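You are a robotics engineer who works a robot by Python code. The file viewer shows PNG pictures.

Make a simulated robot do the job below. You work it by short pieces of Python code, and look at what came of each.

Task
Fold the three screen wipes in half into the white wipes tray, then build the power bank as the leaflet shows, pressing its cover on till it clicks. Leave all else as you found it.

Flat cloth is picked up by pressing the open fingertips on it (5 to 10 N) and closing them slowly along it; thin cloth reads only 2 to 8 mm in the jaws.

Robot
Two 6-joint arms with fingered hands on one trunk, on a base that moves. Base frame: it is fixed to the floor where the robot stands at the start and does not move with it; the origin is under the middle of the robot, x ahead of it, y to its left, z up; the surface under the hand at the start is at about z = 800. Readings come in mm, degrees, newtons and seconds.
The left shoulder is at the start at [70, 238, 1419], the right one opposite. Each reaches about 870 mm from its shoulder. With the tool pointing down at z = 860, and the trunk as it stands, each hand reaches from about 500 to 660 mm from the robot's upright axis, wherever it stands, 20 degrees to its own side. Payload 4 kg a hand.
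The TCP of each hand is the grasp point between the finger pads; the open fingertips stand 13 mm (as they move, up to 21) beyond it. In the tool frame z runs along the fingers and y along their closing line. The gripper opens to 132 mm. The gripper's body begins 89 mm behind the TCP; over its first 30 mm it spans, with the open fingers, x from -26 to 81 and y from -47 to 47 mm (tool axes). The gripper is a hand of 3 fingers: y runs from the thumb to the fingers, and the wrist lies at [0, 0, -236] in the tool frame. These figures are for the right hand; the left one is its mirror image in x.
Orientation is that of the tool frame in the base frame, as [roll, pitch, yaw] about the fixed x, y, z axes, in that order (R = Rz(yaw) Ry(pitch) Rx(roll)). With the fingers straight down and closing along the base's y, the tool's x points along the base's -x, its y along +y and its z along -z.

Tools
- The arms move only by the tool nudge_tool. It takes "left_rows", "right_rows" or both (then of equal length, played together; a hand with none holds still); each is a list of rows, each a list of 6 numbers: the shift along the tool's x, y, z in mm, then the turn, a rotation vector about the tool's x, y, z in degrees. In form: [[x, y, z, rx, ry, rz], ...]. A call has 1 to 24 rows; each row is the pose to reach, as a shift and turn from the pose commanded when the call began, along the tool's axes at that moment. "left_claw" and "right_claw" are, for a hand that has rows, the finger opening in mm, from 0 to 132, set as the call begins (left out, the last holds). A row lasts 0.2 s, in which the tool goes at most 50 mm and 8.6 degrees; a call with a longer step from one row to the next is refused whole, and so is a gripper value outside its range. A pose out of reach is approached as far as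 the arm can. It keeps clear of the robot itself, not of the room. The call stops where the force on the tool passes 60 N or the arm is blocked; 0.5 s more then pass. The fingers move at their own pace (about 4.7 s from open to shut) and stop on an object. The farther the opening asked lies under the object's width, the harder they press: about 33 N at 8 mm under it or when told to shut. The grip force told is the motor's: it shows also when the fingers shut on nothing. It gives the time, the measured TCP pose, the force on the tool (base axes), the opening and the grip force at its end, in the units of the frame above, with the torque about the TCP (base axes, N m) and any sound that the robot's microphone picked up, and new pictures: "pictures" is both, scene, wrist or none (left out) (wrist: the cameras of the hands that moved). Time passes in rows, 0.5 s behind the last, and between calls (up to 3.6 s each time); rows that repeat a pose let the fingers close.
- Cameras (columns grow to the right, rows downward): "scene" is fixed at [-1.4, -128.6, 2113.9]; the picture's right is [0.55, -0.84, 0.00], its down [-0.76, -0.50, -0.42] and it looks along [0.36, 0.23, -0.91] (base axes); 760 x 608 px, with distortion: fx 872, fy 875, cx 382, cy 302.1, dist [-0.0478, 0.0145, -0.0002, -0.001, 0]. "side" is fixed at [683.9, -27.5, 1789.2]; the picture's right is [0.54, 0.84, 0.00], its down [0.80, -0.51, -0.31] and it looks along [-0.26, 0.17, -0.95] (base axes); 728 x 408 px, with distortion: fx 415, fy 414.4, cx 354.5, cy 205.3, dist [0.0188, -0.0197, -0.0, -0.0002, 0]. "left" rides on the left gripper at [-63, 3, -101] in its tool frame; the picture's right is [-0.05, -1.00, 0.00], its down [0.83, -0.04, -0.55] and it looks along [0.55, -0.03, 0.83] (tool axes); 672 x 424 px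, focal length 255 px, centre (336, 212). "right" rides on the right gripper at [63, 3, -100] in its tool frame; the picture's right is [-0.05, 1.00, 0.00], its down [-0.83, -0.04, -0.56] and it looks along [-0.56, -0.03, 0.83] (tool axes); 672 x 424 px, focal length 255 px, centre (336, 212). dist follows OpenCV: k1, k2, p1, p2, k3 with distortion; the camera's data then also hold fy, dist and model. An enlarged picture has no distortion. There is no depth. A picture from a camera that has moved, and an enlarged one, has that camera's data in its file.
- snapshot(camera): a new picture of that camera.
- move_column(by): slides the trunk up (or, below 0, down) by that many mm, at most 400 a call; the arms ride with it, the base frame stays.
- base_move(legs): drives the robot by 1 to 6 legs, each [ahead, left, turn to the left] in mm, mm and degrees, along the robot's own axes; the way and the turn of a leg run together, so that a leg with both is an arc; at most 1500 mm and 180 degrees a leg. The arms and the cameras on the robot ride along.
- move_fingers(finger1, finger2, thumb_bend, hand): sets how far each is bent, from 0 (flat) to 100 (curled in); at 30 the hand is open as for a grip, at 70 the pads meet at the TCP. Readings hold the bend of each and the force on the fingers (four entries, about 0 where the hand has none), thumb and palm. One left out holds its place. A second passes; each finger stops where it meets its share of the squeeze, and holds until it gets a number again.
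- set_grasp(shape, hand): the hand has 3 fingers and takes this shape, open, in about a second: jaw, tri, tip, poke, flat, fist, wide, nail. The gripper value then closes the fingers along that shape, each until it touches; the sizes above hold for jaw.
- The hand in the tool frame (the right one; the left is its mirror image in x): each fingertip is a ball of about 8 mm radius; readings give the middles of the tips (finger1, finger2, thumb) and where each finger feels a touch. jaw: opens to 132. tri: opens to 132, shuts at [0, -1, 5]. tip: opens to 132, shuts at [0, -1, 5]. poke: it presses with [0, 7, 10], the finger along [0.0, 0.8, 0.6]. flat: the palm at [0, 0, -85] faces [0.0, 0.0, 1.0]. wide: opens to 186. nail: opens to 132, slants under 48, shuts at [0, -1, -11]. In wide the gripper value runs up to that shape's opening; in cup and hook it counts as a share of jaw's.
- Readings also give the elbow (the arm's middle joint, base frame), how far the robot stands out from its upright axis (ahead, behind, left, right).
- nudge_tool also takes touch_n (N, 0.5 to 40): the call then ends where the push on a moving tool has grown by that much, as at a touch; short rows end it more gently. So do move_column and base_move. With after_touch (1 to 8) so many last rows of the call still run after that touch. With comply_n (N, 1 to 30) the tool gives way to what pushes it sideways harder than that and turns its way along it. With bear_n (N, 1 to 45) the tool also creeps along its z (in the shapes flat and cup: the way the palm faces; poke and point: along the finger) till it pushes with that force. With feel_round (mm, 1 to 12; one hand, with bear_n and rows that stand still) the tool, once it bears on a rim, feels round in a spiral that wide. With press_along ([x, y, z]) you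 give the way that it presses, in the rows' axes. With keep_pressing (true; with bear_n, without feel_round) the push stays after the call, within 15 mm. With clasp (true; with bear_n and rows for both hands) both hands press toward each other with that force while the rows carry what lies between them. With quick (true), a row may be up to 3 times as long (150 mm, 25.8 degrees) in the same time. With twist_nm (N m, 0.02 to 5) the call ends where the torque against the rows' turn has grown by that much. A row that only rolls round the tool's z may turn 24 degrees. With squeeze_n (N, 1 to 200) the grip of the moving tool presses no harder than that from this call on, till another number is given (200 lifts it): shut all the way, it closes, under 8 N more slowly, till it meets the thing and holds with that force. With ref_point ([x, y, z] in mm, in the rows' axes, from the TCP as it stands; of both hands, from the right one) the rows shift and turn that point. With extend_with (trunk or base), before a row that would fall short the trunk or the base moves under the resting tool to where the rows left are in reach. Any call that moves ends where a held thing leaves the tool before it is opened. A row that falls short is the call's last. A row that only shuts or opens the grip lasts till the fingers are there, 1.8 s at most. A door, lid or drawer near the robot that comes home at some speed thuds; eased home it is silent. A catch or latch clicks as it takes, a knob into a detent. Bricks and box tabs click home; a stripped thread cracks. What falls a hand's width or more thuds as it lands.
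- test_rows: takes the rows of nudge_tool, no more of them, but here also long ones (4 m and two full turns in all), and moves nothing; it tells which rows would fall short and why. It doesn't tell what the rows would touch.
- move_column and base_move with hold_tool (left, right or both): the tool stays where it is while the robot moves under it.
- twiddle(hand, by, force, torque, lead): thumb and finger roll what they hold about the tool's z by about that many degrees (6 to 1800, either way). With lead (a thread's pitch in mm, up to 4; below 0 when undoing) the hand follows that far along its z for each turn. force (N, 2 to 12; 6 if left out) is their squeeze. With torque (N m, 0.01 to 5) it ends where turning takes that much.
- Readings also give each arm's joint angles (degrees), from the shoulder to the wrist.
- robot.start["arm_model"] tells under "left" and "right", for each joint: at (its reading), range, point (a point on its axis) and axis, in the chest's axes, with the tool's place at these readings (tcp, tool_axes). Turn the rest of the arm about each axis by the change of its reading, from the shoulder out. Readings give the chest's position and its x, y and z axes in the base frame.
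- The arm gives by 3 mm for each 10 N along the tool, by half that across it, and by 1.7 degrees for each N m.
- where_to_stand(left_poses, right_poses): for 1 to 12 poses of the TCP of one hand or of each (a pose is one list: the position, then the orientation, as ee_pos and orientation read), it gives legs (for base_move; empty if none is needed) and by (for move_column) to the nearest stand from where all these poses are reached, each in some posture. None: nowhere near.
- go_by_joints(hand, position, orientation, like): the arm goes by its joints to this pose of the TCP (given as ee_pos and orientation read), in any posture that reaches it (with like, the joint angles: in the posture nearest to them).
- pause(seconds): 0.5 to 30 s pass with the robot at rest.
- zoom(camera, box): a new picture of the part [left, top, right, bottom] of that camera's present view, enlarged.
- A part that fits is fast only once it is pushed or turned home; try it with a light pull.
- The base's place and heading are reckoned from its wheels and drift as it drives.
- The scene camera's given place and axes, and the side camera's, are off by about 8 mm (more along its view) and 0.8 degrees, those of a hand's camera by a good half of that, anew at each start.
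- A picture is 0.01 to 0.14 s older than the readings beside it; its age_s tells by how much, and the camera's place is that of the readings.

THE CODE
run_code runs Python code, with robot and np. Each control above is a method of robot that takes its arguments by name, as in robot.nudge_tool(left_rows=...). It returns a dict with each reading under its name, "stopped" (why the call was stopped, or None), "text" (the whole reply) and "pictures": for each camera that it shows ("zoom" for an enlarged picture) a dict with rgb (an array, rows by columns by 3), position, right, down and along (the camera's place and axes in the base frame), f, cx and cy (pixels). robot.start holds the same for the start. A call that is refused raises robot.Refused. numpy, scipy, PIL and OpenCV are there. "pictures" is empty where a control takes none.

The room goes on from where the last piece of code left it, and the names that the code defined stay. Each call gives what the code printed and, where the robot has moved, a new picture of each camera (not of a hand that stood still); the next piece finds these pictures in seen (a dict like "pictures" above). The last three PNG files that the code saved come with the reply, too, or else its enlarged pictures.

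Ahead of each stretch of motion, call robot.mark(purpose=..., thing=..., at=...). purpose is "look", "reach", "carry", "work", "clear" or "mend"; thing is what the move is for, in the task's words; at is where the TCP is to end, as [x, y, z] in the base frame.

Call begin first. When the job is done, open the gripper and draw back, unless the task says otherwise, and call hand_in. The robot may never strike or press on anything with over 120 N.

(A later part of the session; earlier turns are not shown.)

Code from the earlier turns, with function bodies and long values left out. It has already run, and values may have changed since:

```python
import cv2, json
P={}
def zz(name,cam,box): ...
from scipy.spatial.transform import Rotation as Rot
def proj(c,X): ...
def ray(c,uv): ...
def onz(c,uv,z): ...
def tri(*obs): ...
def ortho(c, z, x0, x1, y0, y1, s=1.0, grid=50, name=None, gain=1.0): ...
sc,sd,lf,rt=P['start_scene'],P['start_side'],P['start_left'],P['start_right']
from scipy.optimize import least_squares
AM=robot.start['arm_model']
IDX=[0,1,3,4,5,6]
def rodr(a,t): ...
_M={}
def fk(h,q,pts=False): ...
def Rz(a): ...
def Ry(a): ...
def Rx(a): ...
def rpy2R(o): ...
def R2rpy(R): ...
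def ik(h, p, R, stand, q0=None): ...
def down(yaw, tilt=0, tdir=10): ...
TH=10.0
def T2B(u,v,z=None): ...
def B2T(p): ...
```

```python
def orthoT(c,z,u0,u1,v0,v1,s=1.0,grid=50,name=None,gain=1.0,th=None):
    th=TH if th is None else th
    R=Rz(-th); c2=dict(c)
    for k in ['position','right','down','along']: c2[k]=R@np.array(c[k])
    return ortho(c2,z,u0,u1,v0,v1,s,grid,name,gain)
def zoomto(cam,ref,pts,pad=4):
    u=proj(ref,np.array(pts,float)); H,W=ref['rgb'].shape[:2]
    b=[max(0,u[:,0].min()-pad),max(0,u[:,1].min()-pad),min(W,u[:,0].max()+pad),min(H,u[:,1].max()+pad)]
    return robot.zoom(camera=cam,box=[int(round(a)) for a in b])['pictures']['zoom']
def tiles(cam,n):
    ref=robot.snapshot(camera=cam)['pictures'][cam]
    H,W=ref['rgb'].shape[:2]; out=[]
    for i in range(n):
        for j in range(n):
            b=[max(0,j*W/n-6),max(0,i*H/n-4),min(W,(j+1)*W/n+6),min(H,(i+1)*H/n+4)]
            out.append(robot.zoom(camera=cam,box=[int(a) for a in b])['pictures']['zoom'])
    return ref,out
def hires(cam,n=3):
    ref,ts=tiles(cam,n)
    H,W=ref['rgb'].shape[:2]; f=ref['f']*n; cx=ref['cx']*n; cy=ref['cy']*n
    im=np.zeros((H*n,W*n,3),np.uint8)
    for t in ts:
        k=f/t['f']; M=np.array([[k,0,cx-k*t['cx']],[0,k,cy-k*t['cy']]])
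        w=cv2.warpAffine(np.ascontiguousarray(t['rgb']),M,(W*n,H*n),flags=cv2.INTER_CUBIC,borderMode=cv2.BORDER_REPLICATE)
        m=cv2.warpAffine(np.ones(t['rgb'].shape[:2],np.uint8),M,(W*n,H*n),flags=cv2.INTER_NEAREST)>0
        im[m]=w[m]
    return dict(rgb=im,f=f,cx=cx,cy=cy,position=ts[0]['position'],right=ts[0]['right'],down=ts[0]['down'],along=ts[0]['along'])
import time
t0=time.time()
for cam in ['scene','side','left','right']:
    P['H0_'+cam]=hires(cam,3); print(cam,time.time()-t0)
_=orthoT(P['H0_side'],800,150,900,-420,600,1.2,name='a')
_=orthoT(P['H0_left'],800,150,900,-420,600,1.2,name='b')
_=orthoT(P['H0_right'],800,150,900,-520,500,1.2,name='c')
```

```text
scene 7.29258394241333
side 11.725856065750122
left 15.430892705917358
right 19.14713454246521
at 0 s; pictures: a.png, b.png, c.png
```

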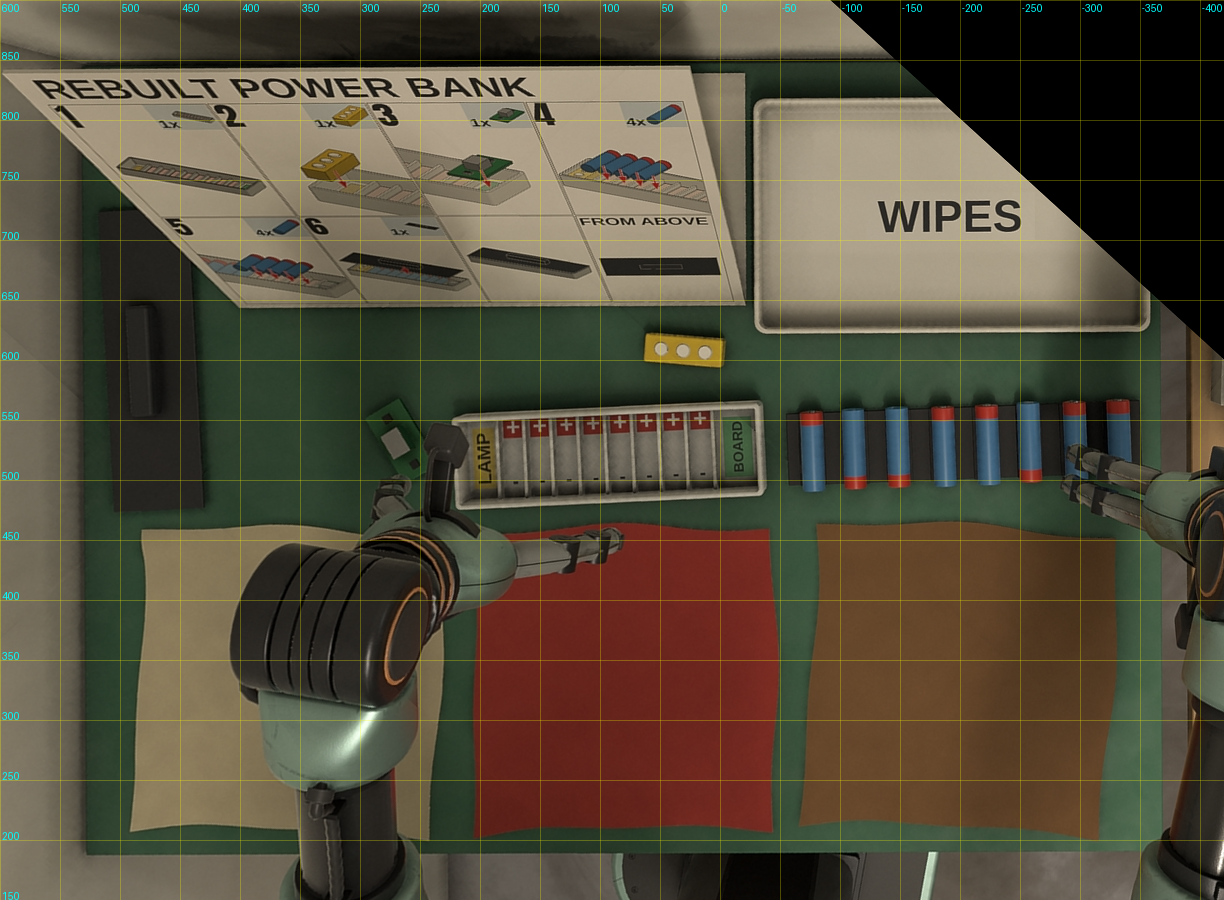

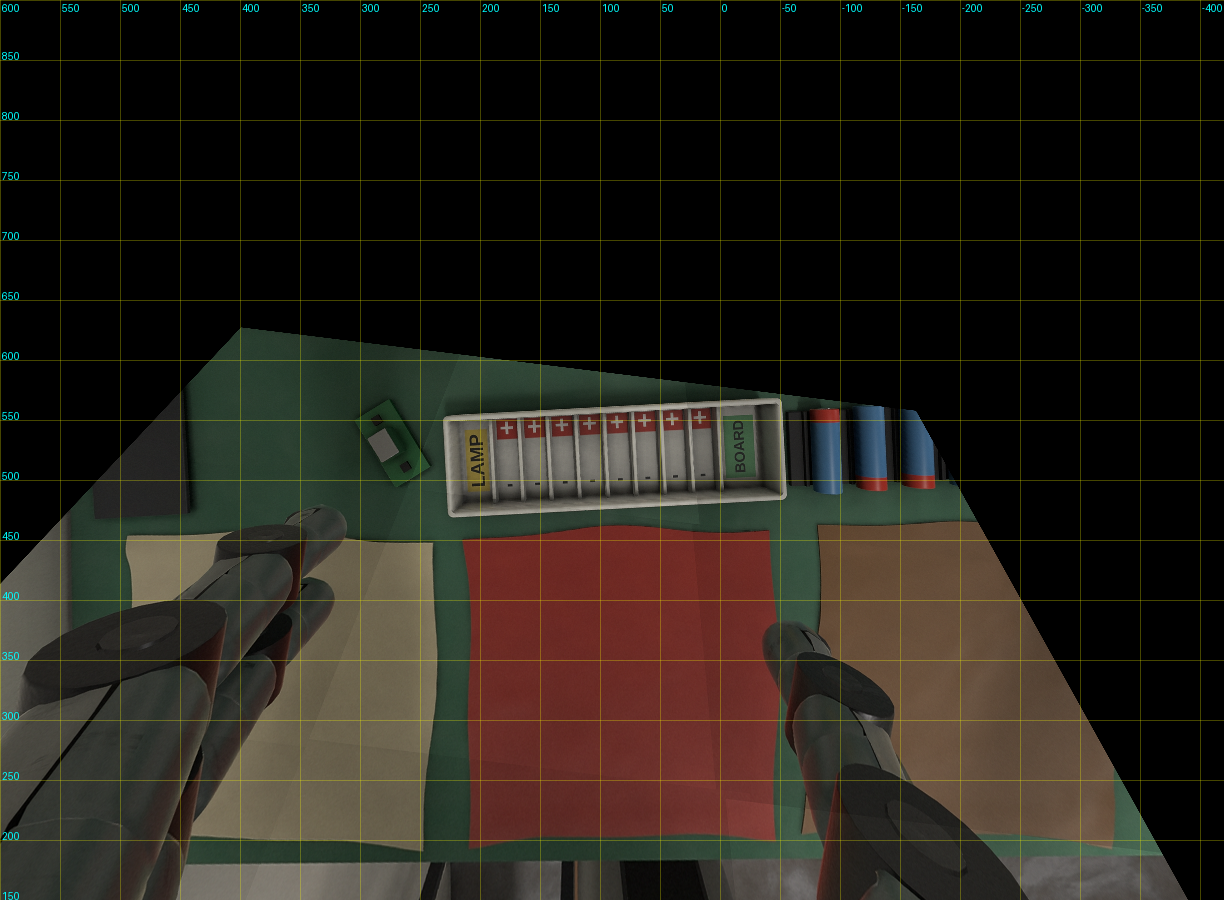

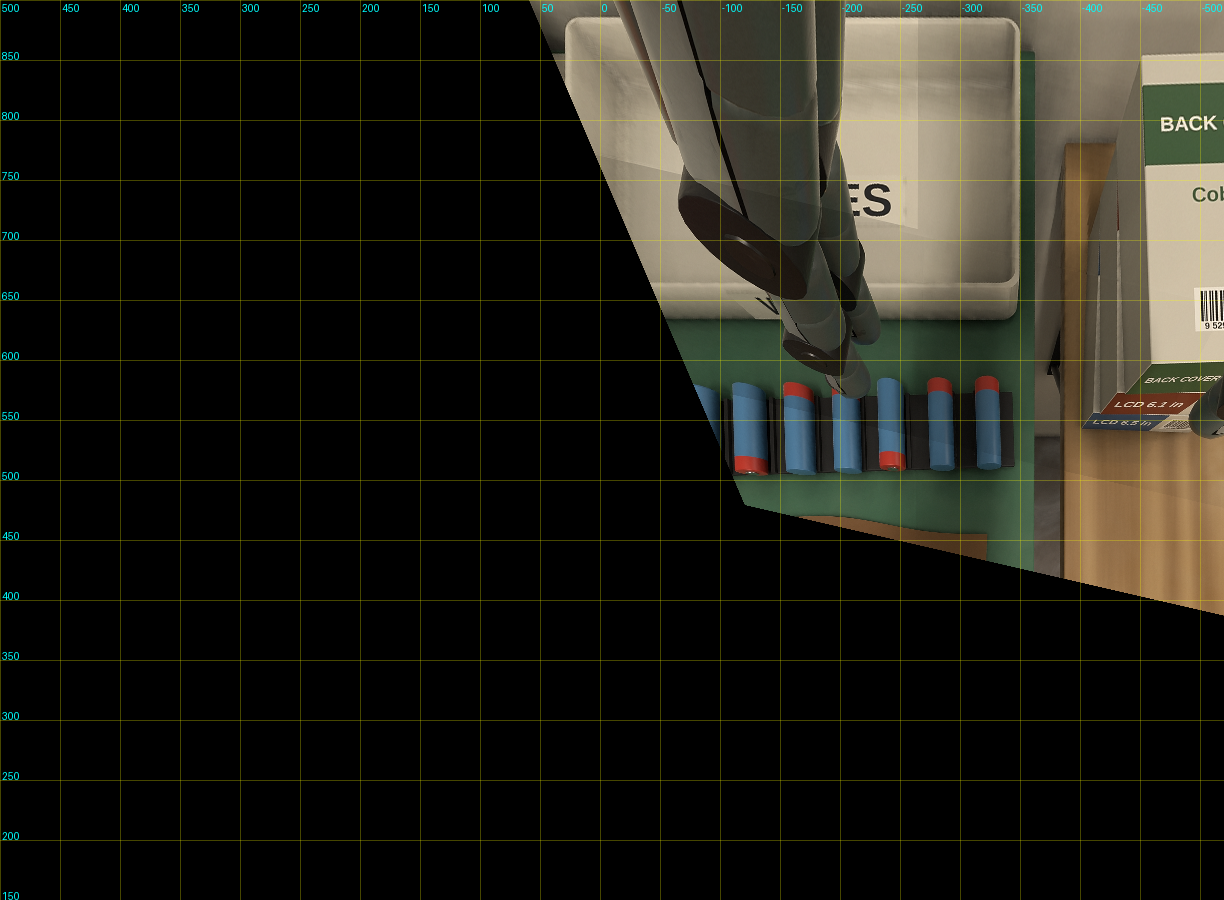

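```python
def margin(h,q):
    r=_M[h]['rng']; return float(np.min(np.minimum(q-r[:,0],r[:,1]-q)))
def pair(u,v,z,half,tilt=0,yl=0,yr=0):
    return {'left':(T2B(u,v+half,z),down(TH+yl,tilt,TH)),'right':(T2B(u,v-half,z),down(TH+yr,tilt,TH))}
def standT(u,v,th,cz):
    p=T2B(u,v); return (p[0],p[1],TH+th,cz)
def chk(ps,st,verbose=True):
    out=[]
    for h,(p,R) in ps.items():
        q,e,pts=ik(h,p,R,st)
        if verbose: print('  ',h,q,'err %.1f'%e,'marg %.0f'%margin(h,q),'elbow',B2T(pts[2]))
        out.append((e,margin(h,q)))
    return out
for n,(u,v),sts in [('brown',(333,-198),[(0,0,-10,1490),(0,0,-25,1490),(0,-100,-10,1490),(-50,-100,-10,1490),(0,-100,-15,1450)]),
                 ('red',(331,83),[(0,0,10,1490),(0,50,0,1490),(0,0,10,1450)]),
                 ('cream',(329,365),[(0,0,45,1490),(0,150,25,1490),(0,100,35,1490),(-50,150,25,1470)])]:
    for s in sts:
        print(n,s); chk(pair(u,v,813,85),standT(*s))
for s in [(0,0,-15,1350),(100,-50,-10,1400),(150,-50,-12,1400),(200,-50,-12,1450)]:
    print('tray',s); chk(pair(790,-188,915,85,30),standT(*s)); chk(pair(690,-188,825,85,30),standT(*s))
```

```text
brown (0, 0, -10, 1490)
   left [ 11.5 -23.   42.7 -13.2 -61.8  23. ] err 58.8 marg 0 elbow [ 174.9   84.4 1207.7]
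   right [ -2.8  -2.1  75.8  -2.2 -73.2  -9.5] err 0.0 marg 21 elbow [  43.6 -235.9 1169.3]
brown (0, 0, -25, 1490)
   left [ -2.8 -23.   67.2 -22.4 -67.3  33.4] err 13.1 marg 0 elbow [ 125.    66.9 1194.5]
   right [  7.3 -14.   61.3 -14.9 -69.6 -17.9] err 0.0 marg 9 elbow [  58.8 -202.7 1186.2]
brown (0, -100, -10, 1490)
   left [ -6.8 -23.   71.7 -22.  -67.4  16.5] err 14.3 marg 0 elbow [  82.8    0.7 1194.1]
   right [ -5.  -15.4  75.1 -16.2 -70.8  -5.8] err 0.0 marg 8 elbow [  45.3 -261.9 1180.2]
brown (-50, -100, -10, 1490)
   left [  1.1 -22.4  64.2 -24.4 -67.5  20.3] err 0.0 marg 1 elbow [  73.7   -3.7 1195.1]
   right [  4.8 -14.7  64.2 -15.6 -70.   -3.2] err 0.0 marg 8 elbow [  46.5 -274.7 1184.3]
brown (0, -100, -15, 1450)
   left [-12.1 -23.   86.  -20.5 -75.4  15.9] err 14.4 marg 0 elbow [  65.1    0.1 1155.8]
   right [ -5.6 -21.5  81.1 -22.  -76.3 -11.7] err 0.0 marg 2 elbow [  37.1 -233.3 1150.9]
red (0, 0, 10, 1490)
   left [ -5.5 -17.6  74.7 -18.7 -70.1  -5.1] err 0.0 marg 5 elbow [  44.4  151.9 1183.6]
   right [ -9.1 -23.   74.8 -23.4 -67.5  15.9] err 6.4 marg 0 elbow [  70.8 -100.6 1194.5]
red (0, 50, 0, 1490)
   left [-10.1 -17.2  79.5 -18.1 -70.    3.3] err 0.0 marg 6 elbow [  45.3  193.8 1184. ]
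   right [ -7.6 -23.   72.9 -23.  -67.5   6.4] err 9.2 marg 0 elbow [  60.4  -61.3 1194.2]
red (0, 0, 10, 1450)
   left [ -8.5 -20.2  84.8 -20.5 -76.8  -8.2] err 0.0 marg 3 elbow [  31.8  135.7 1148.7]
   right [-11.  -23.   84.3 -19.3 -75.4  11.2] err 20.9 marg 0 elbow [  61.1 -102.3 1155.2]
cream (0, 0, 45, 1490)
   left [ 40.8 -13.   10.8 -12.1 -48.6 -29. ] err 24.7 marg 9 elbow [  91.6  327.1 1274.4]
   right [ 13.9 -21.4  48.  -23.  -64.8  60.7] err 0.0 marg 2 elbow [ 205.    35.7 1208.3]
cream (0, 150, 25, 1490)
   left [  7.6 -12.3  61.6 -13.  -70.1 -18.8] err 0.0 marg 11 elbow [  55.6  363.9 1184.4]
   right [ -0.4 -23.   63.7 -21.1 -66.9  34.2] err 19.9 marg 0 elbow [ 135.1   90.2 1195.4]
cream (0, 100, 35, 1490)
   left [ 20.  -14.3  43.5 -14.8 -64.9 -23.6] err 0.0 marg 9 elbow [  75.3  347.6 1209.3]
   right [  0.7 -23.   63.8 -24.2 -67.2  45.4] err 4.3 marg 0 elbow [ 148.5   68.  1196.1]
cream (-50, 150, 25, 1470)
   left [ 16.5 -13.8  53.1 -14.  -70.7 -16.3] err 0.0 marg 9 elbow [  50.3  376.1 1180.9]
   right [  4.  -23.   64.3 -23.6 -70.8  35.1] err 4.1 marg 0 elbow [ 105.8   99.8 1178.5]
tray (0, 0, -15, 1350)
   left [ 62.5 -13.8  10.8 -25.  -44.8  38.1] err 24.2 marg 9 elbow [ 388.8   63.9 1234.3]
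   right [ 62.6 -11.9  10.7  -3.5 -35.9  -4. ] err 55.5 marg 9 elbow [ 304.8 -257.9 1233.5]
   left [ 43.4 -18.   27.4 -34.1 -48.6  42. ] err 0.0 marg 5 elbow [ 326.3   57.  1150.4]
   right [ 53.8 -10.7  10.7  -3.9 -33.9  -5.4] err 11.3 marg 9 elbow [ 283.7 -259.3 1189.7]
tray (100, -50, -10, 1400)
   left [ 36.2 -20.1  46.7 -29.8 -57.9  28.2] err 0.0 marg 3 elbow [ 389.6   29.7 1175.9]
   right [ 40.4 -11.7  42.9  -8.1 -54.1  -1.7] err 0.0 marg 11 elbow [ 361.1 -270.1 1181.5]
   left [ 17.4 -23.   56.7 -36.  -49.6  28.8] err 5.1 marg 0 elbow [ 303.    29.5 1128.3]
   right [ 19.  -11.4  60.3  -8.1 -50.1  -5.5] err 0.0 marg 12 elbow [ 266.8 -255.6 1113.5]
tray (150, -50, -12, 1400)
   left [ 22.6 -22.8  67.1 -32.3 -63.6  23.2] err 0.0 marg 0 elbow [ 379.8   18.4 1139.6]
   right [ 28.6 -14.8  61.4 -10.1 -61.1  -5.7] err 0.0 marg 8 elbow [ 356.6 -252.1 1143.3]
   left [  6.4 -23.   71.3 -30.5 -51.4  21.5] err 20.3 marg 0 elbow [ 303.    33.5 1111. ]
   right [  9.7 -13.8  72.3  -8.8 -52.9  -9.7] err 0.0 marg 9 elbow [ 264.7 -238.  1099. ]
tray (200, -50, -12, 1450)
   left [ 14.2 -23.   69.4 -31.8 -57.5  22.6] err 9.9 marg 0 elbow [ 390.6   25.5 1172.2]
   right [ 18.6 -14.4  67.5  -9.7 -57.   -7.8] err 0.0 marg 9 elbow [ 359.8 -244.4 1166.2]
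   left [  0.3 -23.   67.7 -33.6 -42.   25.2] err 22.9 marg 0 elbow [ 322.5   40.  1155.9]
   right [  2.7 -12.4  71.8  -7.1 -45.4 -10.9] err 0.0 marg 11 elbow [ 276.7 -238.  1139.4]
at 0 s; pictures: none, as the robot has not moved
```

```python
def score(seq,st,ret=False):
    worst=1e9; qs={'left':None,'right':None}; info=[]
    for ps in seq:
        for h,(p,R) in ps.items():
            q,e,pts=ik(h,p,R,st,qs[h]); qs[h]=q
            r=_M[h]['rng'].copy(); r[2,0]=18
            m=float(np.min(np.minimum(q-r[:,0],r[:,1]-q)))-e/3
            worst=min(worst,m); info.append((h,q,e))
    return (worst,info) if ret else worst
import itertools
res=[]
seq=[pair(780,-188,925,95,32),pair(690,-188,825,95,35),pair(660,-188,880,95,35)]
for u,v,th,cz in itertools.product([40,70,100],[-20,-60],[-9,-12,-15],[1300,1350,1400]):
    res.append((round(score(seq,standT(u,v,th,cz)),1),u,v,th,cz))
print('tray',sorted(res)[::-1][:12])
for n,(cu,cv),vs in [('brown',(333,-198),[-40,-100,-150]),('red',(331,83),[-40,0,40]),('cream',(329,362),[120,160])]:
    res=[]
    for u,v,dth,cz in itertools.product([-60,-100,-140],vs,[-2,0,2],[1450,1490]):
        th=np.degrees(np.arctan2(cv-v,cu-u))+dth
        d=np.array([np.cos(np.radians(th)),np.sin(np.radians(th))])
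        seq=[pair(cu,cv,813,95),pair(cu,cv,900,95),pair(cu+50*d[0],cv+50*d[1],960,95)]
        res.append((round(score(seq,standT(u,v,th,cz)),1),u,v,round(float(th),1),cz))
    print(n,sorted(res)[::-1][:10])
```

```text
tray [(-2.5, 40, -60, -15, 1300), (-3.1, 40, -60, -12, 1350), (-3.3, 70, -60, -12, 1400), (-3.7, 70, -60, -15, 1350), (-4.0, 100, -60, -15, 1400), (-6.9, 40, -60, -12, 1300), (-7.4, 70, -60, -15, 1300), (-7.5, 70, -60, -9, 1400), (-7.5, 40, -60, -9, 1350), (-7.9, 100, -60, -12, 1400), (-7.9, 70, -60, -12, 1350), (-8.5, 100, -60, -15, 1350)]
brown [(4.3, -140, -150, -5.8, 1490), (4.0, -140, -100, -11.7, 1490), (3.9, -140, -150, -7.8, 1490), (3.7, -140, -40, -20.5, 1450), (3.0, -100, -40, -22.0, 1490), (2.8, -140, -100, -13.7, 1450), (2.6, -100, -100, -14.8, 1490), (2.6, -140, -150, -3.8, 1490), (2.4, -140, -100, -9.7, 1490), (2.2, -140, -150, -5.8, 1450)]
red [(4.5, -140, 40, 5.2, 1490), (4.2, -140, 0, 10.0, 1490), (3.5, -140, 40, 7.2, 1490), (3.0, -140, -40, 16.6, 1450), (2.8, -100, -40, 17.9, 1490), (2.8, -140, 40, 3.2, 1490), (2.5, -140, 0, 12.0, 1490), (2.5, -140, 0, 8.0, 1490), (2.4, -140, 40, 5.2, 1450), (2.4, -140, -40, 12.6, 1490)]
cream [(0.9, -100, 160, 27.2, 1450), (0.3, -140, 160, 21.3, 1450), (-0.0, -60, 160, 29.4, 1490), (-0.7, -100, 120, 29.4, 1450), (-1.3, -100, 160, 25.2, 1450), (-2.2, -60, 160, 27.4, 1490), (-2.5, -60, 120, 33.9, 1450), (-3.1, -60, 160, 29.4, 1450), (-3.2, -100, 120, 27.4, 1450), (-3.7, -60, 120, 29.9, 1490)]
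at 0 s; pictures: none, as the robot has not moved
```

```python
def pair(u,v,z,half,tilt=0,lean=0,rot=0):
    out={}; A=Rz(TH+rot); c=T2B(u,v,z)
    for h,s in [('left',1),('right',-1)]:
        R=A@Ry(-tilt)@Rx(-s*lean)@down(0)
        out[h]=(c+A@np.array([0,s*half,0]),R)
    return out
print(pair(0,0,0,95,0,10)['left'][1][:,2]*10, pair(0,0,0,95,30,0)['left'][1][:,2]*10)
res=[]
seq=[pair(780,-188,925,95,32,10),pair(690,-188,825,95,35,8),pair(660,-188,880,95,35,10)]
for u,v,th,cz in itertools.product([20,50,80],[-20,-60],[-9,-12,-15],[1300,1340,1380]):
    res.append((round(score(seq,standT(u,v,th,cz)),1),u,v,th,cz))
print('tray',sorted(res)[::-1][:12])
for n,(cu,cv),vs in [('brown',(333,-198),[-40,-100]),('red',(331,83),[-40,0,40]),('cream',(329,362),[100,130,160])]:
    res=[]
    for u,v,dth,cz in itertools.product([-20,-60,-100],vs,[-2,0,2],[1420,1455,1490]):
        th=np.degrees(np.arctan2(cv-v,cu-u))+dth
        d=np.array([np.cos(np.radians(th)),np.sin(np.radians(th))])
        seq=[pair(cu,cv,813,95),pair(cu,cv,880,95,0,4),pair(cu+50*d[0],cv+50*d[1],960,95,10,10)]
        res.append((round(score(seq,standT(u,v,th,cz)),1),u,v,round(float(th),1),cz))
    print(n,sorted(res)[::-1][:14])
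```

```text
[ 0.3 -1.7 -9.8] [ 4.9  0.9 -8.7]
tray [(3.5, 80, -60, -15, 1380), (2.7, 50, -60, -15, 1300), (1.4, 50, -60, -12, 1340), (1.1, 80, -60, -15, 1340), (0.7, 50, -60, -9, 1380), (0.6, 80, -60, -12, 1380), (-0.7, 20, -60, -9, 1300), (-1.0, 50, -60, -12, 1300), (-1.5, 80, -60, -15, 1300), (-1.8, 80, -20, -15, 1380), (-2.2, 50, -60, -9, 1340), (-2.5, 80, -60, -12, 1340)]
brown [(4.6, -100, -100, -14.8, 1490), (3.1, -100, -40, -22.0, 1490), (2.8, -100, -100, -12.8, 1490), (2.6, -100, -100, -14.8, 1455), (1.3, -100, -40, -20.0, 1490), (1.1, -60, -100, -16.0, 1490), (1.0, -100, -100, -10.8, 1490), (0.9, -100, -40, -22.0, 1455), (0.6, -100, -100, -12.8, 1455), (0.4, -100, -100, -14.8, 1420), (-0.5, -100, -40, -18.0, 1490), (-0.7, -60, -100, -14.0, 1490), (-0.8, -60, -40, -23.9, 1490), (-1.1, -100, -40, -20.0, 1455)]
red [(5.0, -100, 0, 12.9, 1490), (4.7, -100, 40, 5.7, 1490), (4.4, -100, 40, 7.7, 1490), (4.1, -100, -40, 17.9, 1490), (3.4, -100, 0, 10.9, 1490), (3.3, -100, 0, 12.9, 1455), (2.9, -100, 40, 3.7, 1490), (2.7, -100, 40, 5.7, 1455), (2.5, -60, 40, 8.3, 1490), (2.5, -100, 40, 7.7, 1455), (2.3, -100, -40, 15.9, 1490), (2.0, -100, -40, 17.9, 1455), (1.9, -60, 0, 14.0, 1490), (1.7, -60, 40, 6.3, 1490)]
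cream [(0.2, -100, 160, 27.2, 1455), (-1.7, -60, 160, 29.4, 1490), (-1.8, -100, 160, 25.2, 1455), (-2.1, -100, 160, 27.2, 1420), (-2.1, -100, 130, 28.4, 1455), (-2.2, -100, 100, 33.4, 1420), (-2.3, -100, 130, 30.4, 1420), (-3.6, -60, 160, 27.4, 1490), (-3.9, -60, 130, 30.8, 1490), (-4.0, -100, 160, 23.2, 1455), (-4.2, -100, 160, 25.2, 1420), (-4.3, -60, 160, 29.4, 1455), (-4.3, -100, 130, 26.4, 1455), (-4.4, -100, 130, 28.4, 1420)]
at 0 s; pictures: none, as the robot has not moved
```

```python
def show(seq,s):
    m,info=score(seq,standT(*s),True); print(s,round(m,1))
    for h,q,e in info: print('   ',h,q,round(e,1))
seq=[pair(680,-188,960,95,25,12),pair(780,-188,925,95,32,14),pair(690,-188,825,95,35,14),pair(660,-188,880,95,35,14)]
show(seq,(70,-70,-13,1360))
show(seq,(70,-70,-13,1400))
show(seq,(100,-70,-13,1420))
cu,cv=329,362
for s in [(-100,170,25,1460),(-130,170,23,1440)]:
    th=s[2];d=np.array([np.cos(np.radians(th)),np.sin(np.radians(th))])
    show([pair(cu,cv,813,95),pair(cu,cv,880,95,0,6),pair(cu+30*d[0],cv-20,960,95,10,12,20)],s)
cu,cv=333,-198
show([pair(cu,cv,880,95,0,4),pair(cu,cv,813,95),pair(cu,cv,880,95,0,6),pair(cu+60,cv-10,960,95,10,12,-13)],(-110,-90,-13.5,1480))
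```

```text
(70, -70, -13, 1360) 5.3
    left [ 17.5 -17.5  94.5 -11.  -85.2   9.9] 0.0
    right [ 29.5 -13.3  77.3   4.  -84.7 -10.9] 0.0
    left [ 29.3  -9.1  69.3  -2.5 -64.8  11.4] 0.0
    right [ 48.8 -10.3  35.6  13.3 -55.8 -15.7] 0.0
    left [ 10.5 -13.   76.   -6.9 -49.9   9.4] 0.0
    right [ 25.   -9.2  56.3  15.5 -51.2 -22.3] 0.0
    left [  4.3 -17.7  92.5  -9.9 -60.3   6.1] 0.0
    right [ 17.2 -10.6  77.6  12.1 -64.7 -19.2] 0.0
(70, -70, -13, 1400) -38.9
    left [ 15.7 -16.2  89.7  -9.8 -78.7  10.7] 0.0
    right [ 28.2 -12.5  72.    4.9 -78.3 -11.9] 0.0
    left [ 29.3  -8.5  62.2  -1.9 -57.6  11.4] 0.0
    right [ 57.9  -9.6  10.7  18.9 -40.4 -21.5] 1.2
    left [ 12.2 -11.6  66.5  -6.3 -42.2  10.6] 0.0
    right [ 50.   -7.2   2.   37.1 -27.1 -43.6] 21.1
    left [  4.5 -15.8  85.4  -8.8 -53.4   7.5] 0.0
    right [ 55.1  -5.5   2.   34.8 -41.4 -40.2] 68.6
(100, -70, -13, 1420) 4.6
    left [  9.7 -18.4  93.4 -11.6 -76.4   9.2] 0.0
    right [ 21.9 -12.5  78.    4.8 -78.2 -13.3] 0.0
    left [ 23.2  -9.8  67.6  -3.3 -57.   11. ] 0.0
    right [ 42.3  -9.6  36.3  14.6 -50.5 -18.8] 0.0
    left [  7.6 -12.7  68.2  -7.5 -39.4  10.3] 0.0
    right [ 22.5  -8.   48.8  20.  -42.1 -27.8] 0.0
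    left [ -0.5 -17.3  87.   -9.7 -50.    6.5] 0.0
    right [ 12.3  -9.2  73.6  15.1 -56.3 -22.9] 0.0
(-100, 170, 25, 1460) 1.6
    left [ 28.7 -15.6  35.4 -15.  -65.9 -11.1] 0.0
    right [  7.1 -17.5  66.1 -18.  -74.5  32.3] 0.0
    left [ 22.8 -15.6  58.   -8.7 -83.8 -17.5] 0.0
    right [  1.2 -18.9  85.7 -13.5 -84.7  26. ] 0.0
    left [  8.4 -21.4  89.7  -8.6 -89.3  -5.1] 0.0
    right [  3.6 -11.4  98.7  -0.2 -91.6   3.6] 0.0
(-130, 170, 23, 1440) 3.0
    left [ 33.3 -14.8  32.3 -13.4 -67.2  -9.5] 0.0
    right [ 12.3 -17.4  63.3 -17.5 -76.9  30.9] 0.0
    left [ 27.3 -14.5  55.4  -7.1 -85.2 -15.3] 0.0
    right [  6.9 -18.5  82.7 -12.9 -87.6  25.2] 0.0
    left [ 13.3 -20.   87.5  -7.5 -91.5  -1.8] 0.0
    right [ 10.2 -11.1  94.3   0.4 -94.1   3. ] 0.0
(-110, -90, -13.5, 1480) 4.3
    left [  4.1 -18.7  78.6 -14.9 -82.3  16.7] 0.0
    right [ 14.7 -15.4  66.1 -11.1 -82.3  -7.8] 0.0
    left [ 10.  -16.8  58.5 -17.7 -70.   22.8] 0.0
    right [ 20.7 -14.6  44.3 -14.8 -66.5  -2.2] 0.0
    left [  3.6 -17.7  79.5 -12.  -82.   16. ] 0.0
    right [ 14.9 -14.4  66.1  -8.1 -82.7  -8.4] 0.0
    left [ 11.1 -14.1  85.   -2.2 -86.1   0.9] 0.0
    right [ 11.6 -14.4  84.2  -2.3 -86.    0.1] 0.0
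at 0 s; pictures: none, as the robot has not moved
```

```python
def score(seq,st,ret=False):
    worst=1e9; info=[]
    for ps in seq:
        for h,(p,R) in ps.items():
            q,e,pts=ik(h,p,R,st,None)
            r=_M[h]['rng'].copy(); r[2,0]=18
            m=float(np.min(np.minimum(q-r[:,0],r[:,1]-q)))-e/3
            worst=min(worst,m); info.append((h,q,e))
    return (worst,info) if ret else worst
seq=[pair(680,-188,960,95,25,12),pair(775,-188,925,95,35,14),pair(690,-188,825,95,35,14),pair(660,-188,880,95,35,14)]
show(seq,(80,-35,-15,1370))
cu,cv=329,362
s=(-140,170,22.5,1370)
show([pair(cu,cv,813,95),pair(cu,cv,880,95,0,8),pair(cu+30,cv-10,960,95,10,13,20)],s)
cu,cv=333,-198
show([pair(cu,cv,860,95,0,0),pair(cu,cv,813,95),pair(cu,cv,880,95,0,8),pair(cu+60,cv-10,960,95,10,13,-13)],(-140,-90,-13,1370))

from scipy.spatial.transform import Slerp, RotationSpline
from scipy.interpolate import PchipInterpolator, CubicSpline
S={'r':robot.start}
def upd(r):
    if 'left_ee_pos' in r or 'right_ee_pos' in r:
        d=dict(S['r']); d.update(r); S['r']=d
    return r
def pose(h):
    r=S['r']; return np.array(r[h+'_ee_pos'],float),rpy2R(r[h+'_orientation'])
def base():
    return np.array(S['r']['robot x, y, heading'],float)
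def curstand():
    b=base(); return (b[0],b[1],b[2],S['r']['chest position'][2])
def rep(r,hs=('left','right')):
    print('t',r.get('t'),'stopped',r.get('stopped'),'base',r.get('robot x, y, heading'),'chest z',r.get('chest position',[0,0,0])[2])
    for h in hs:
        if h+'_ee_pos' in r:
            print(' ',h,'pos',r[h+'_ee_pos'],'T',B2T(r[h+'_ee_pos']),'ori',r[h+'_orientation'],'F',r[h+'_wrist_force'],'w',r[h+'_gripper_width'],'g',r[h+'_grip_force'],'ff',r.get(h+'_finger forces'),'q',r.get(h+'_joint angles'))
    t=r.get('text','')
    for l in t.split('\n'):
        if not any(l.startswith(k) for k in ['t:','left_','right_','trunk travel','robot x','stands out','chest ']): print('  |',l)
def mkrows(ways,vmax=42,wmax=7.0,n=None,ease=True,start=None):
    # ways: {hand:[(p,R),...]} same count for both; smooth path from the present pose
    hs=list(ways); pts={h:[(start[h] if start else pose(h))]+list(ways[h]) for h in hs}
    m=len(pts[hs[0]]); d=[]
    for i in range(1,m):
        d.append(max(1e-3,max(max(np.linalg.norm(pts[h][i][0]-pts[h][i-1][0])/vmax,np.degrees(Rot.from_matrix(pts[h][i-1][1].T@pts[h][i][1]).magnitude())/wmax) for h in hs)))
    s=np.r_[0,np.cumsum(d)]
    fp={h:PchipInterpolator(s,np.array([a for a,_ in pts[h]])) if m>2 else (lambda t,h=h:pts[h][0][0]+np.outer(t/s[-1],pts[h][1][0]-pts[h][0][0])) for h in hs}
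    fr={h:Slerp(s,Rot.from_matrix([b for _,b in pts[h]])) for h in hs}
    tt=np.linspace(0,s[-1],400); w=np.zeros(399)
    for h in hs:
        pp=fp[h](tt); rr=fr[h](tt)
        w=np.maximum(w,np.maximum(np.linalg.norm(np.diff(pp,axis=0),axis=1)/vmax,np.degrees((rr[:-1].inv()*rr[1:]).magnitude())/wmax))
    L=np.r_[0,np.cumsum(w+1e-9)]
    N=n or max(1,int(np.ceil(L[-1]+(1.2 if ease and L[-1]>0.6 else 0))))
    v=np.ones(N)
    if ease and N>=3: v[0]=0.55; v[-1]=0.35
    if ease and N>=6: v[-2]=0.8
    f=np.cumsum(v)/v.sum(); t=np.clip(np.interp(f*L[-1],L,tt),0,s[-1])
    rows={};ab={}
    for h in hs:
        p0,R0=pts[h][0]; pp=fp[h](t); rr=fr[h](t).as_matrix()
        rows[h]=[[float(a) for a in np.r_[R0.T@(pp[i]-p0),Rot.from_matrix(R0.T@rr[i]).as_rotvec(degrees=True)]] for i in range(N)]
        ab[h]=list(zip(pp,rr))
    return rows,ab
def W(*pairs): return {h:[p[h] for p in pairs] for h in pairs[0]}
def test(rows):
    r=robot.test_rows(**{h+'_rows':v for h,v in rows.items()}); print('test:',r['text']); return r
def go(rows,**kw):
    r=upd(robot.nudge_tool(**{h+'_rows':v for h,v in rows.items()},**kw)); rep(r,list(rows)); return r
def leg_to(u,v,th,b=None):
    b=base() if b is None else b
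    p=T2B(u,v)[:2]; dth=TH+th-b[2]; d=Rz(-b[2])[:2,:2]@(p-b[:2]); a=np.radians(dth)
    if abs(a)>1e-4:
        V=np.array([[np.sin(a),-(1-np.cos(a))],[1-np.cos(a),np.sin(a)]])/a; d=np.linalg.solve(V,d)
    return [float(d[0]),float(d[1]),float(dth)]
def mark(p,t,at): robot.mark(purpose=p,thing=t,at=[float(round(a,1)) for a in at])
print(leg_to(-140,-90,-13))
```

```text
(80, -35, -15, 1370) 2.1
    left [ 15.9 -20.8  93.6 -15.1 -82.5  11.6] 0.0
    right [ 29.6 -10.7  75.8   7.4 -84.  -13.5] 0.0
    left [ 25.  -12.1  72.2  -7.8 -60.5  13.6] 0.0
    right [ 44.8  -8.7  40.2  16.9 -54.8 -21. ] 0.0
    left [ 10.  -15.4  73.9 -11.7 -47.3  13.3] 0.0
    right [ 26.4  -7.1  52.8  19.9 -50.4 -26.8] 0.0
    left [  3.3 -20.9  90.7 -14.6 -57.2   8.7] 0.0
    right [ 17.9  -7.8  75.3  16.3 -64.  -22.3] 0.0
(-140, 170, 22.5, 1370) 2.5
    left [ 27.8 -16.8  54.4 -14.9 -83.6 -12.7] 0.0
    right [ 11.2 -20.4  77.  -20.  -89.2  27. ] 0.0
    left [ 28.  -15.1  66.8  -5.6 -97.9 -15.7] 0.0
    right [  8.4 -20.5  93.2 -13.1 -98.6  22.7] 0.0
    left [  18.6  -19.7   93.5   -6.2 -102.5   -0.7] 0.0
    right [  16.3  -12.9   98.8   -0.3 -104.6    3.8] 0.0
(-140, -90, -13, 1370) -0.4
    left [  9.7 -23.   87.  -22.6 -97.1  14.2] 1.2
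    right [ 18.1 -20.1  76.4 -19.1 -95.5  -8.4] 0.0
    left [  9.8 -20.7  78.8 -20.3 -89.5  16.9] 0.0
    right [ 18.8 -18.   67.5 -17.  -87.4  -6.2] 0.0
    left [   8.1  -20.    93.8  -12.3 -100.1   13.2] 0.0
    right [  19.2  -16.2   79.8   -7.5 -100.9   -8.7] 0.0
    left [  20.1  -14.8   92.8   -1.6 -102.8    2.2] 0.0
    right [  20.1  -16.1   92.4   -2.9 -102.4    2.2] 0.0
[-120.38714389298443, -115.15390521430267, -2.9]
at 0 s; pictures: none, as the robot has not moved
```

```python
mark('reach','brown screen wipe',T2B(333,-198,830))
leg=leg_to(-150,-90,-11.5); print(leg)
r=upd(robot.base_move(legs=[leg])); rep(r)
print('stand T',B2T(base()[:2]),base()[2]-TH)
r=upd(robot.move_column(by=-42)); rep(r)
rows,ab=mkrows(W(pair(333,-198,850,95,0,2)))
print(len(rows['left'])); test(rows)
```

```text
[-131.69728694448682, -115.43278320366015, -1.4]
t 2.1 stopped None base [-136.2, -110.4, -1.5] chest z 1418.9
  left pos [341.0, 88.3, 977.6] T [351.2  27.7 977.6] ori [180.0, -0.1, 178.4] F [-0.1, 0.0, 0.2] w 132.0 g 0.1 ff [0.1, 0.0, 0.0, 0.0, 0.1, 0.1] q [12.4, -4.7, 0.0, 101.7, -5.0, -114.0, 89.0]
  right pos [423.3, -382.0, 909.3] T [ 350.5 -449.7  909.3] ori [-180.0, -0.1, 178.4] F [-0.1, 0.1, -0.2] w 132.0 g 0.1 ff [0.0, 0.1, 0.0, 0.0, 0.0, 0.0] q [28.0, 1.9, 0.0, 66.8, 1.7, -94.8, -90.8]
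stand T [-153.3  -85.1    0. ] -11.5
t 3.2 stopped None base [-136.1, -110.4, -1.5] chest z 1377.0
  left pos [341.4, 89.1, 935.7] T [351.7  28.5 935.7] ori [180.0, -0.1, 178.4] F [0.0, -0.1, 0.2] w 132.0 g 0.1 ff [0.0, 0.1, 0.0, 0.0, 0.0, 0.0] q [12.4, -4.6, 0.0, 101.8, -4.9, -114.1, 89.0]
  right pos [423.4, -381.4, 867.6] T [ 350.7 -449.1  867.6] ori [-180.0, -0.1, 178.4] F [-0.3, 0.4, -0.4] w 132.0 g 0.0 ff [0.0, 0.0, 0.1, 0.1, 0.0, 0.0] q [27.9, 1.9, 0.0, 67.0, 1.7, -94.9, -90.7]
13
test: left hand would fall short: row 4, 5, 6, 7, 8, 9, 10, 11, 12, 13 (row 4: the arm would meet the robot's body; short by 13.0 mm and 6.0 degrees; no clear posture reaches the last pose from here; it does with the base -71.0 mm ahead and -71.0 to the left; it does with the tool turned by [-30.0, -5.0, 0.0] degrees about the base axes; with extend_with the robot looks for a place from which the rows are in reach)
right hand would fall short: row 9, 10, 11, 12, 13 (row 9: the arm would meet the robot's body; short by 5.0 mm and 3.0 degrees; no clear posture reaches the last pose from here; it does with the base 71.0 mm ahead and 71.0 to the left; it does with the tool turned by [9.0, 12.0, 0.0] degrees about the base axes; with extend_with the robot looks for a place from which the rows are in reach)
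left fingertips at the last pose, as now bent (base frame): [[420.0, -43.0, 846.0], [416.0, -19.0, 845.0], [271.0, -57.0, 846.0]]
right fingertips at the last pose, as now bent (base frame): [[449.0, -206.0, 846.0], [453.0, -229.0, 845.0], [305.0, -243.0, 846.0]]
at 3 s; pictures: scene, right, left, side
```

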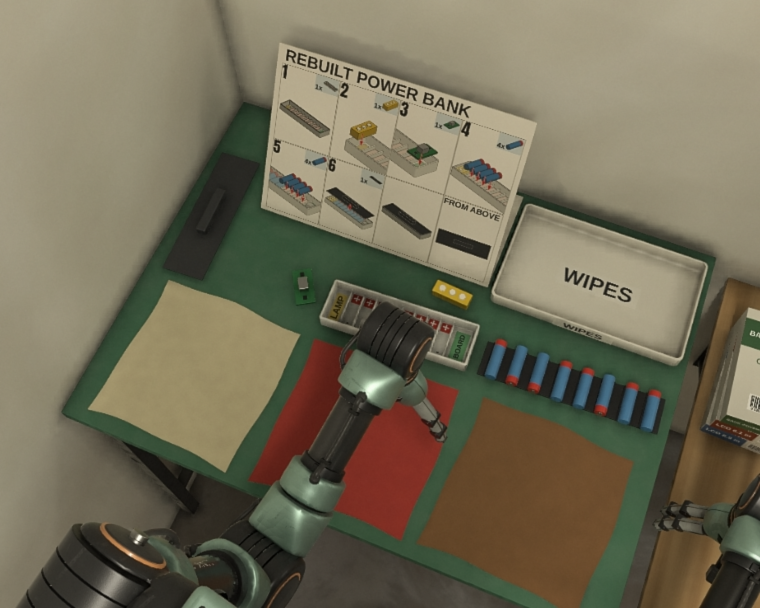

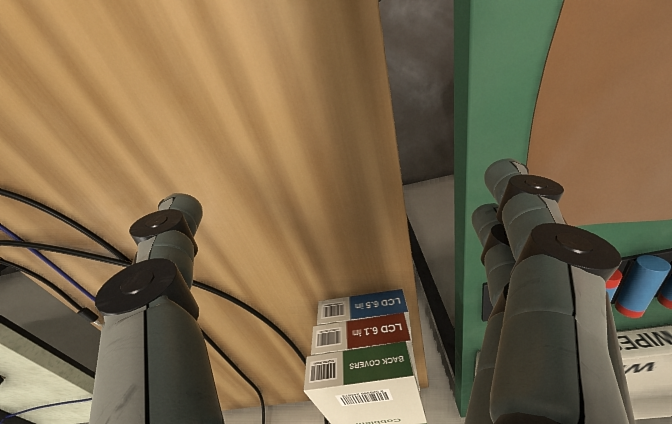

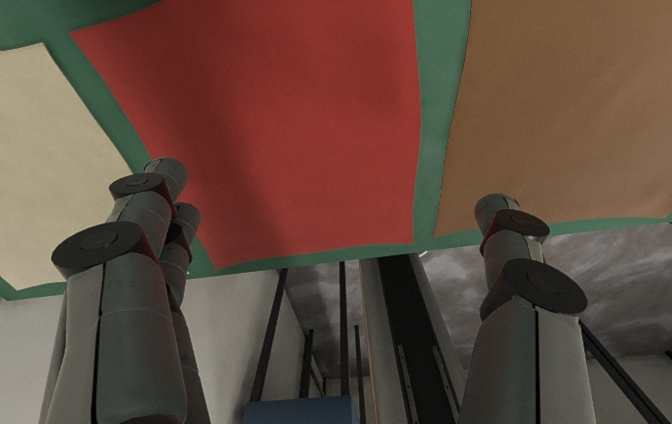

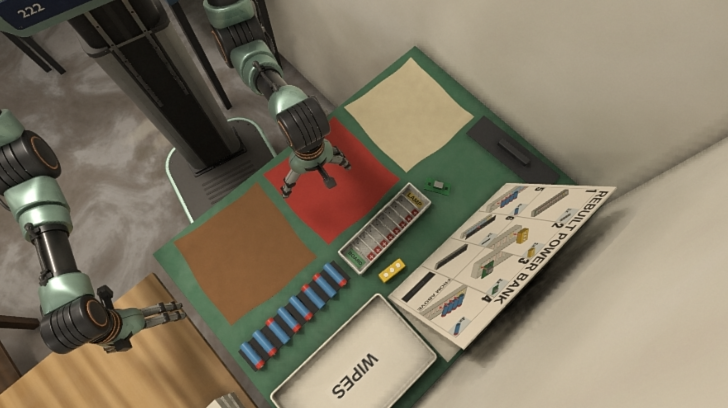

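```python
import re
P['H1_scene']=hires('scene',3); P['H1_side']=hires('side',3)
print('bench leg foot',B2T(onz(sc,(188,511),0)),'top at z760',B2T(onz(sc,(132,446),700)))
def L2B(x,y,z):
    b=base(); return np.r_[b[:2],0]+Rz(b[2])@np.array([x,y,z])
def rowsfor(h,poses):
    p0,R0=pose(h)
    return [[float(a) for a in np.r_[R0.T@(p-p0),Rot.from_matrix(R0.T@R).as_rotvec(degrees=True)]] for p,R in poses]
for h,sg in [('left',1)]:
  for z in [813,900,960]:
    for x in [440,490,540,580]:
        ys=list(range(240,20,-10))
        ps=[(L2B(x,sg*y,z),down(base()[2])) for y in ys]
        t=robot.test_rows(**{h+'_rows':rowsfor(h,ps)})['text']
        m=re.search(r'row (\d+): ([^;]*);',t)
        if m:
            i=int(m.group(1))-1; q,e,pts=ik(h,*ps[max(0,i-1)],curstand())
            el=Rz(-base()[2])@(pts[2]-np.r_[base()[:2],0])
            print(h,z,x,'last ok y',ys[i-1] if i else None,m.group(2),q,el)
        else: print(h,z,x,t[:80])
_=orthoT(P['H1_scene'],800,150,900,-420,600,1.2,name='a')
```

```text
bench leg foot [191.8 476.5   0. ] top at z760 [178.2 414.5 700. ]
left 813 440 last ok y 180 the arm would meet the robot's body [  4.4  -9.4  88.   -9.3 -92.6   0.3] [ 123.6  186.6 1064.7]
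left 813 490 last ok y 170 the arm would meet the robot's body [ 14.   -9.3  75.9  -9.  -90.2   2.3] [ 174.9  187.1 1078.1]
left 813 540 last ok y 140 the arm would meet the robot's body [ 25.2 -11.2  59.1 -10.2 -85.    5.7] [ 230.4  176.4 1106.3]
left 813 580 last ok y 70 the arm would meet the robot's body [ 42.1 -16.   29.2 -12.4 -73.   14.6] [ 298.1  150.2 1169.8]
left 900 440 last ok y 190 the arm would meet the robot's body [   5.8   -9.9  102.3  -10.4 -108.1   -2.2] [ 131.   183.4 1066.7]
left 900 490 last ok y 180 the arm would meet the robot's body [  14.6   -9.8   90.9   -9.8 -105.6   -0.2] [ 178.3  184.3 1079.8]
left 900 540 last ok y 160 the arm would meet the robot's body [  24.1  -10.8   76.9  -10.  -101.4    2.5] [ 225.5  178.8 1102.9]
left 900 580 last ok y 120 the arm would meet the robot's body [ 33.5 -13.8  61.3 -11.5 -95.6   6.6] [ 266.   162.4 1134.9]
left 960 440 last ok y None joint 5 at its end (1 is at the shoulder) [   6.6    0.4  111.8    0.5 -115.     0.2] [ 135.8  240.9 1062.8]
left 960 490 last ok y None joint 5 at its end (1 is at the shoulder) [  16.6    0.3   99.6    0.3 -115.     0. ] [ 190.   240.1 1079.4]
left 960 540 last ok y 160 the arm would meet the robot's body [  26.3  -11.9   84.5  -11.5 -111.1    1.2] [ 235.3  172.4 1110.3]
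left 960 580 last ok y 130 the arm would meet the robot's body [  34.5  -13.9   70.8  -11.9 -105.8    4.7] [ 270.1  161.8 1138.5]
at 3 s; pictures: scene, side, a.png
```

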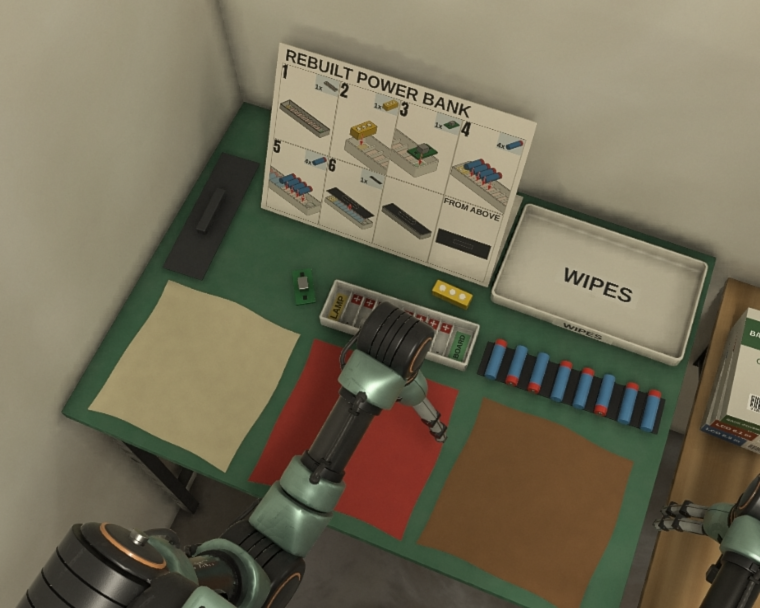

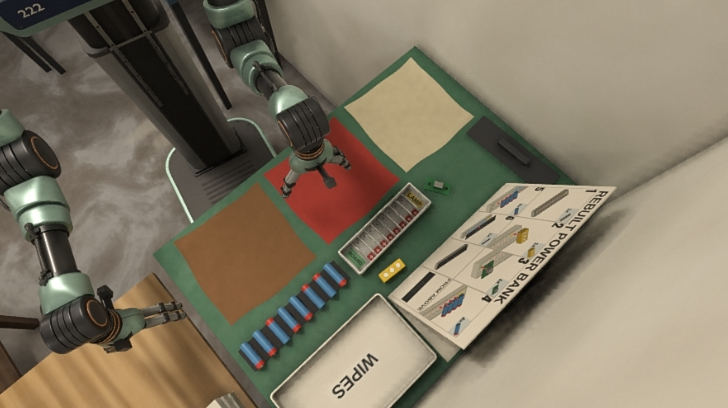

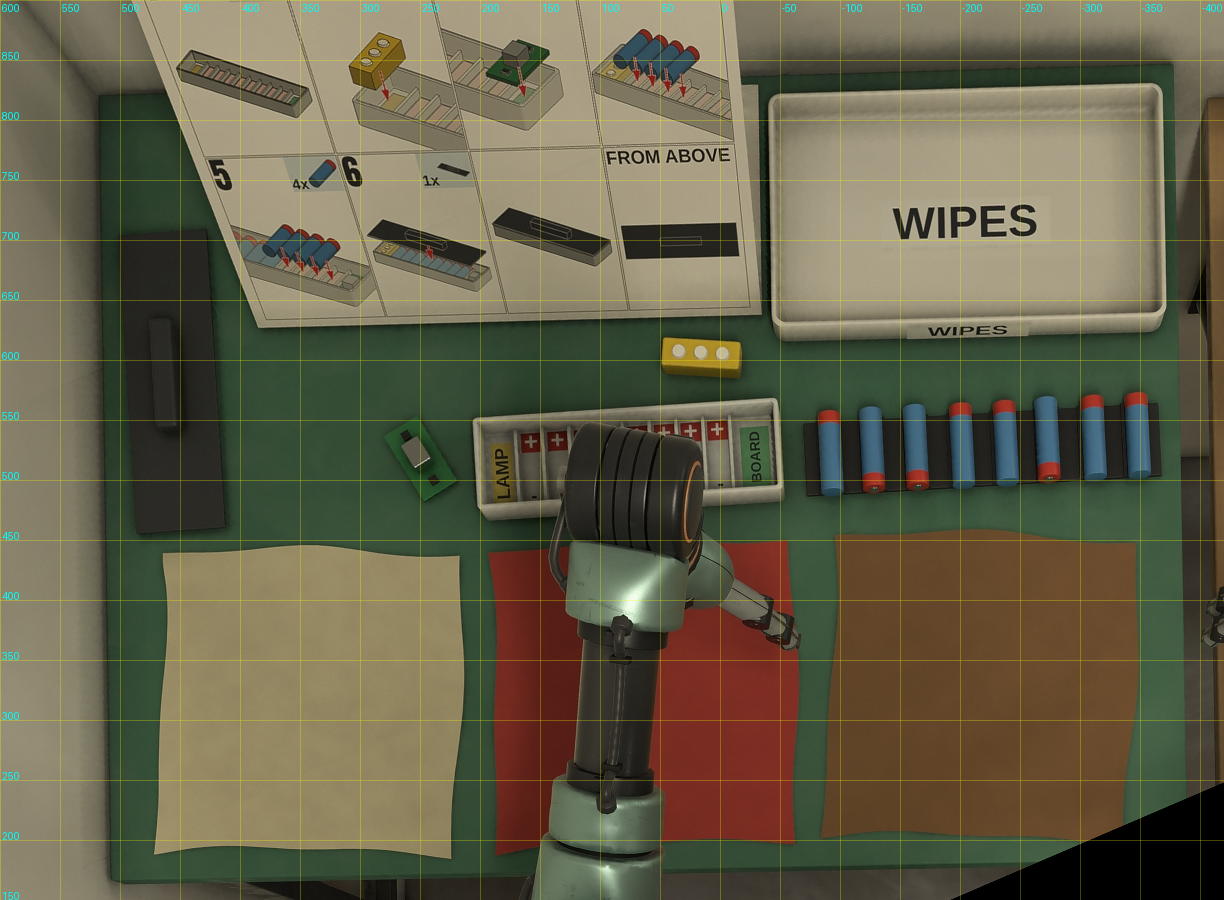

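```python
def fkB(h,q,st=None):
    st=curstand() if st is None else st
    Rb=Rz(st[2]); c=np.array([st[0],st[1],st[3]])+Rb@np.array([2.5,0.9,0])
    p,R=fk(h,q); return Rb@p+c,Rb@R
LIM={}
for h in ['left','right']:
  for el in [50,85]:
    out=[]
    for pit in [-10,0,10,20,25,30,35,40,45,50,60,70]:
        rolls=np.arange(-6,-23.1,-0.75)
        ps=[fkB(h,np.array([pit,ro,el,0,-min(100,pit+el),0.])) for ro in rolls]
        try: t=robot.test_rows(**{h+'_rows':rowsfor(h,ps)})['text']
        except Exception as e: t=str(e); print(t)
        m=re.search(r'row (\d+): ([^;]*);',t)
        if m:
            i=int(m.group(1))-1; out.append((pit,float(rolls[i-1]) if i else None,m.group(2)[:7]))
        else: out.append((pit,-23,''))
    print(h,el,out)
```

```text
left 50 [(-10, -10.5, 'the arm'), (0, -10.5, 'the arm'), (10, -9.75, 'the arm'), (20, -9.75, 'the arm'), (25, -11.25, 'the arm'), (30, -12.75, 'the arm'), (35, -14.25, 'the arm'), (40, -15.75, 'the arm'), (45, -17.25, 'the arm'), (50, -18.0, 'the arm'), (60, -20.25, 'the arm'), (70, -21.75, 'the arm')]
left 85 [(-10, -10.5, 'the arm'), (0, -10.5, 'the arm'), (10, -9.75, 'the arm'), (20, -10.5, 'the arm'), (25, -12.0, 'the arm'), (30, -13.5, 'the arm'), (35, -15.0, 'the arm'), (40, -16.5, 'the arm'), (45, -17.25, 'the arm'), (50, -18.75, 'the arm'), (60, None, 'the arm'), (70, None, 'joint 5')]
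right 50 [(-10, -9.75, 'the arm'), (0, -9.75, 'the arm'), (10, -9.0, 'the arm'), (20, -9.0, 'the arm'), (25, -10.5, 'the arm'), (30, -12.0, 'the arm'), (35, -13.5, 'the arm'), (40, -15.0, 'the arm'), (45, -16.5, 'the arm'), (50, -18.0, 'the arm'), (60, -19.5, 'the arm'), (70, -21.75, 'the arm')]
right 85 [(-10, -9.0, 'the arm'), (0, -9.0, 'the arm'), (10, -9.0, 'the arm'), (20, -9.0, 'the arm'), (25, -10.5, 'the arm'), (30, -12.0, 'the arm'), (35, -13.5, 'the arm'), (40, -15.0, 'the arm'), (45, -16.5, 'the arm'), (50, -18.0, 'the arm'), (60, -19.5, 'the arm'), (70, -21.75, 'the arm')]
at 3 s; pictures: scene, side
```

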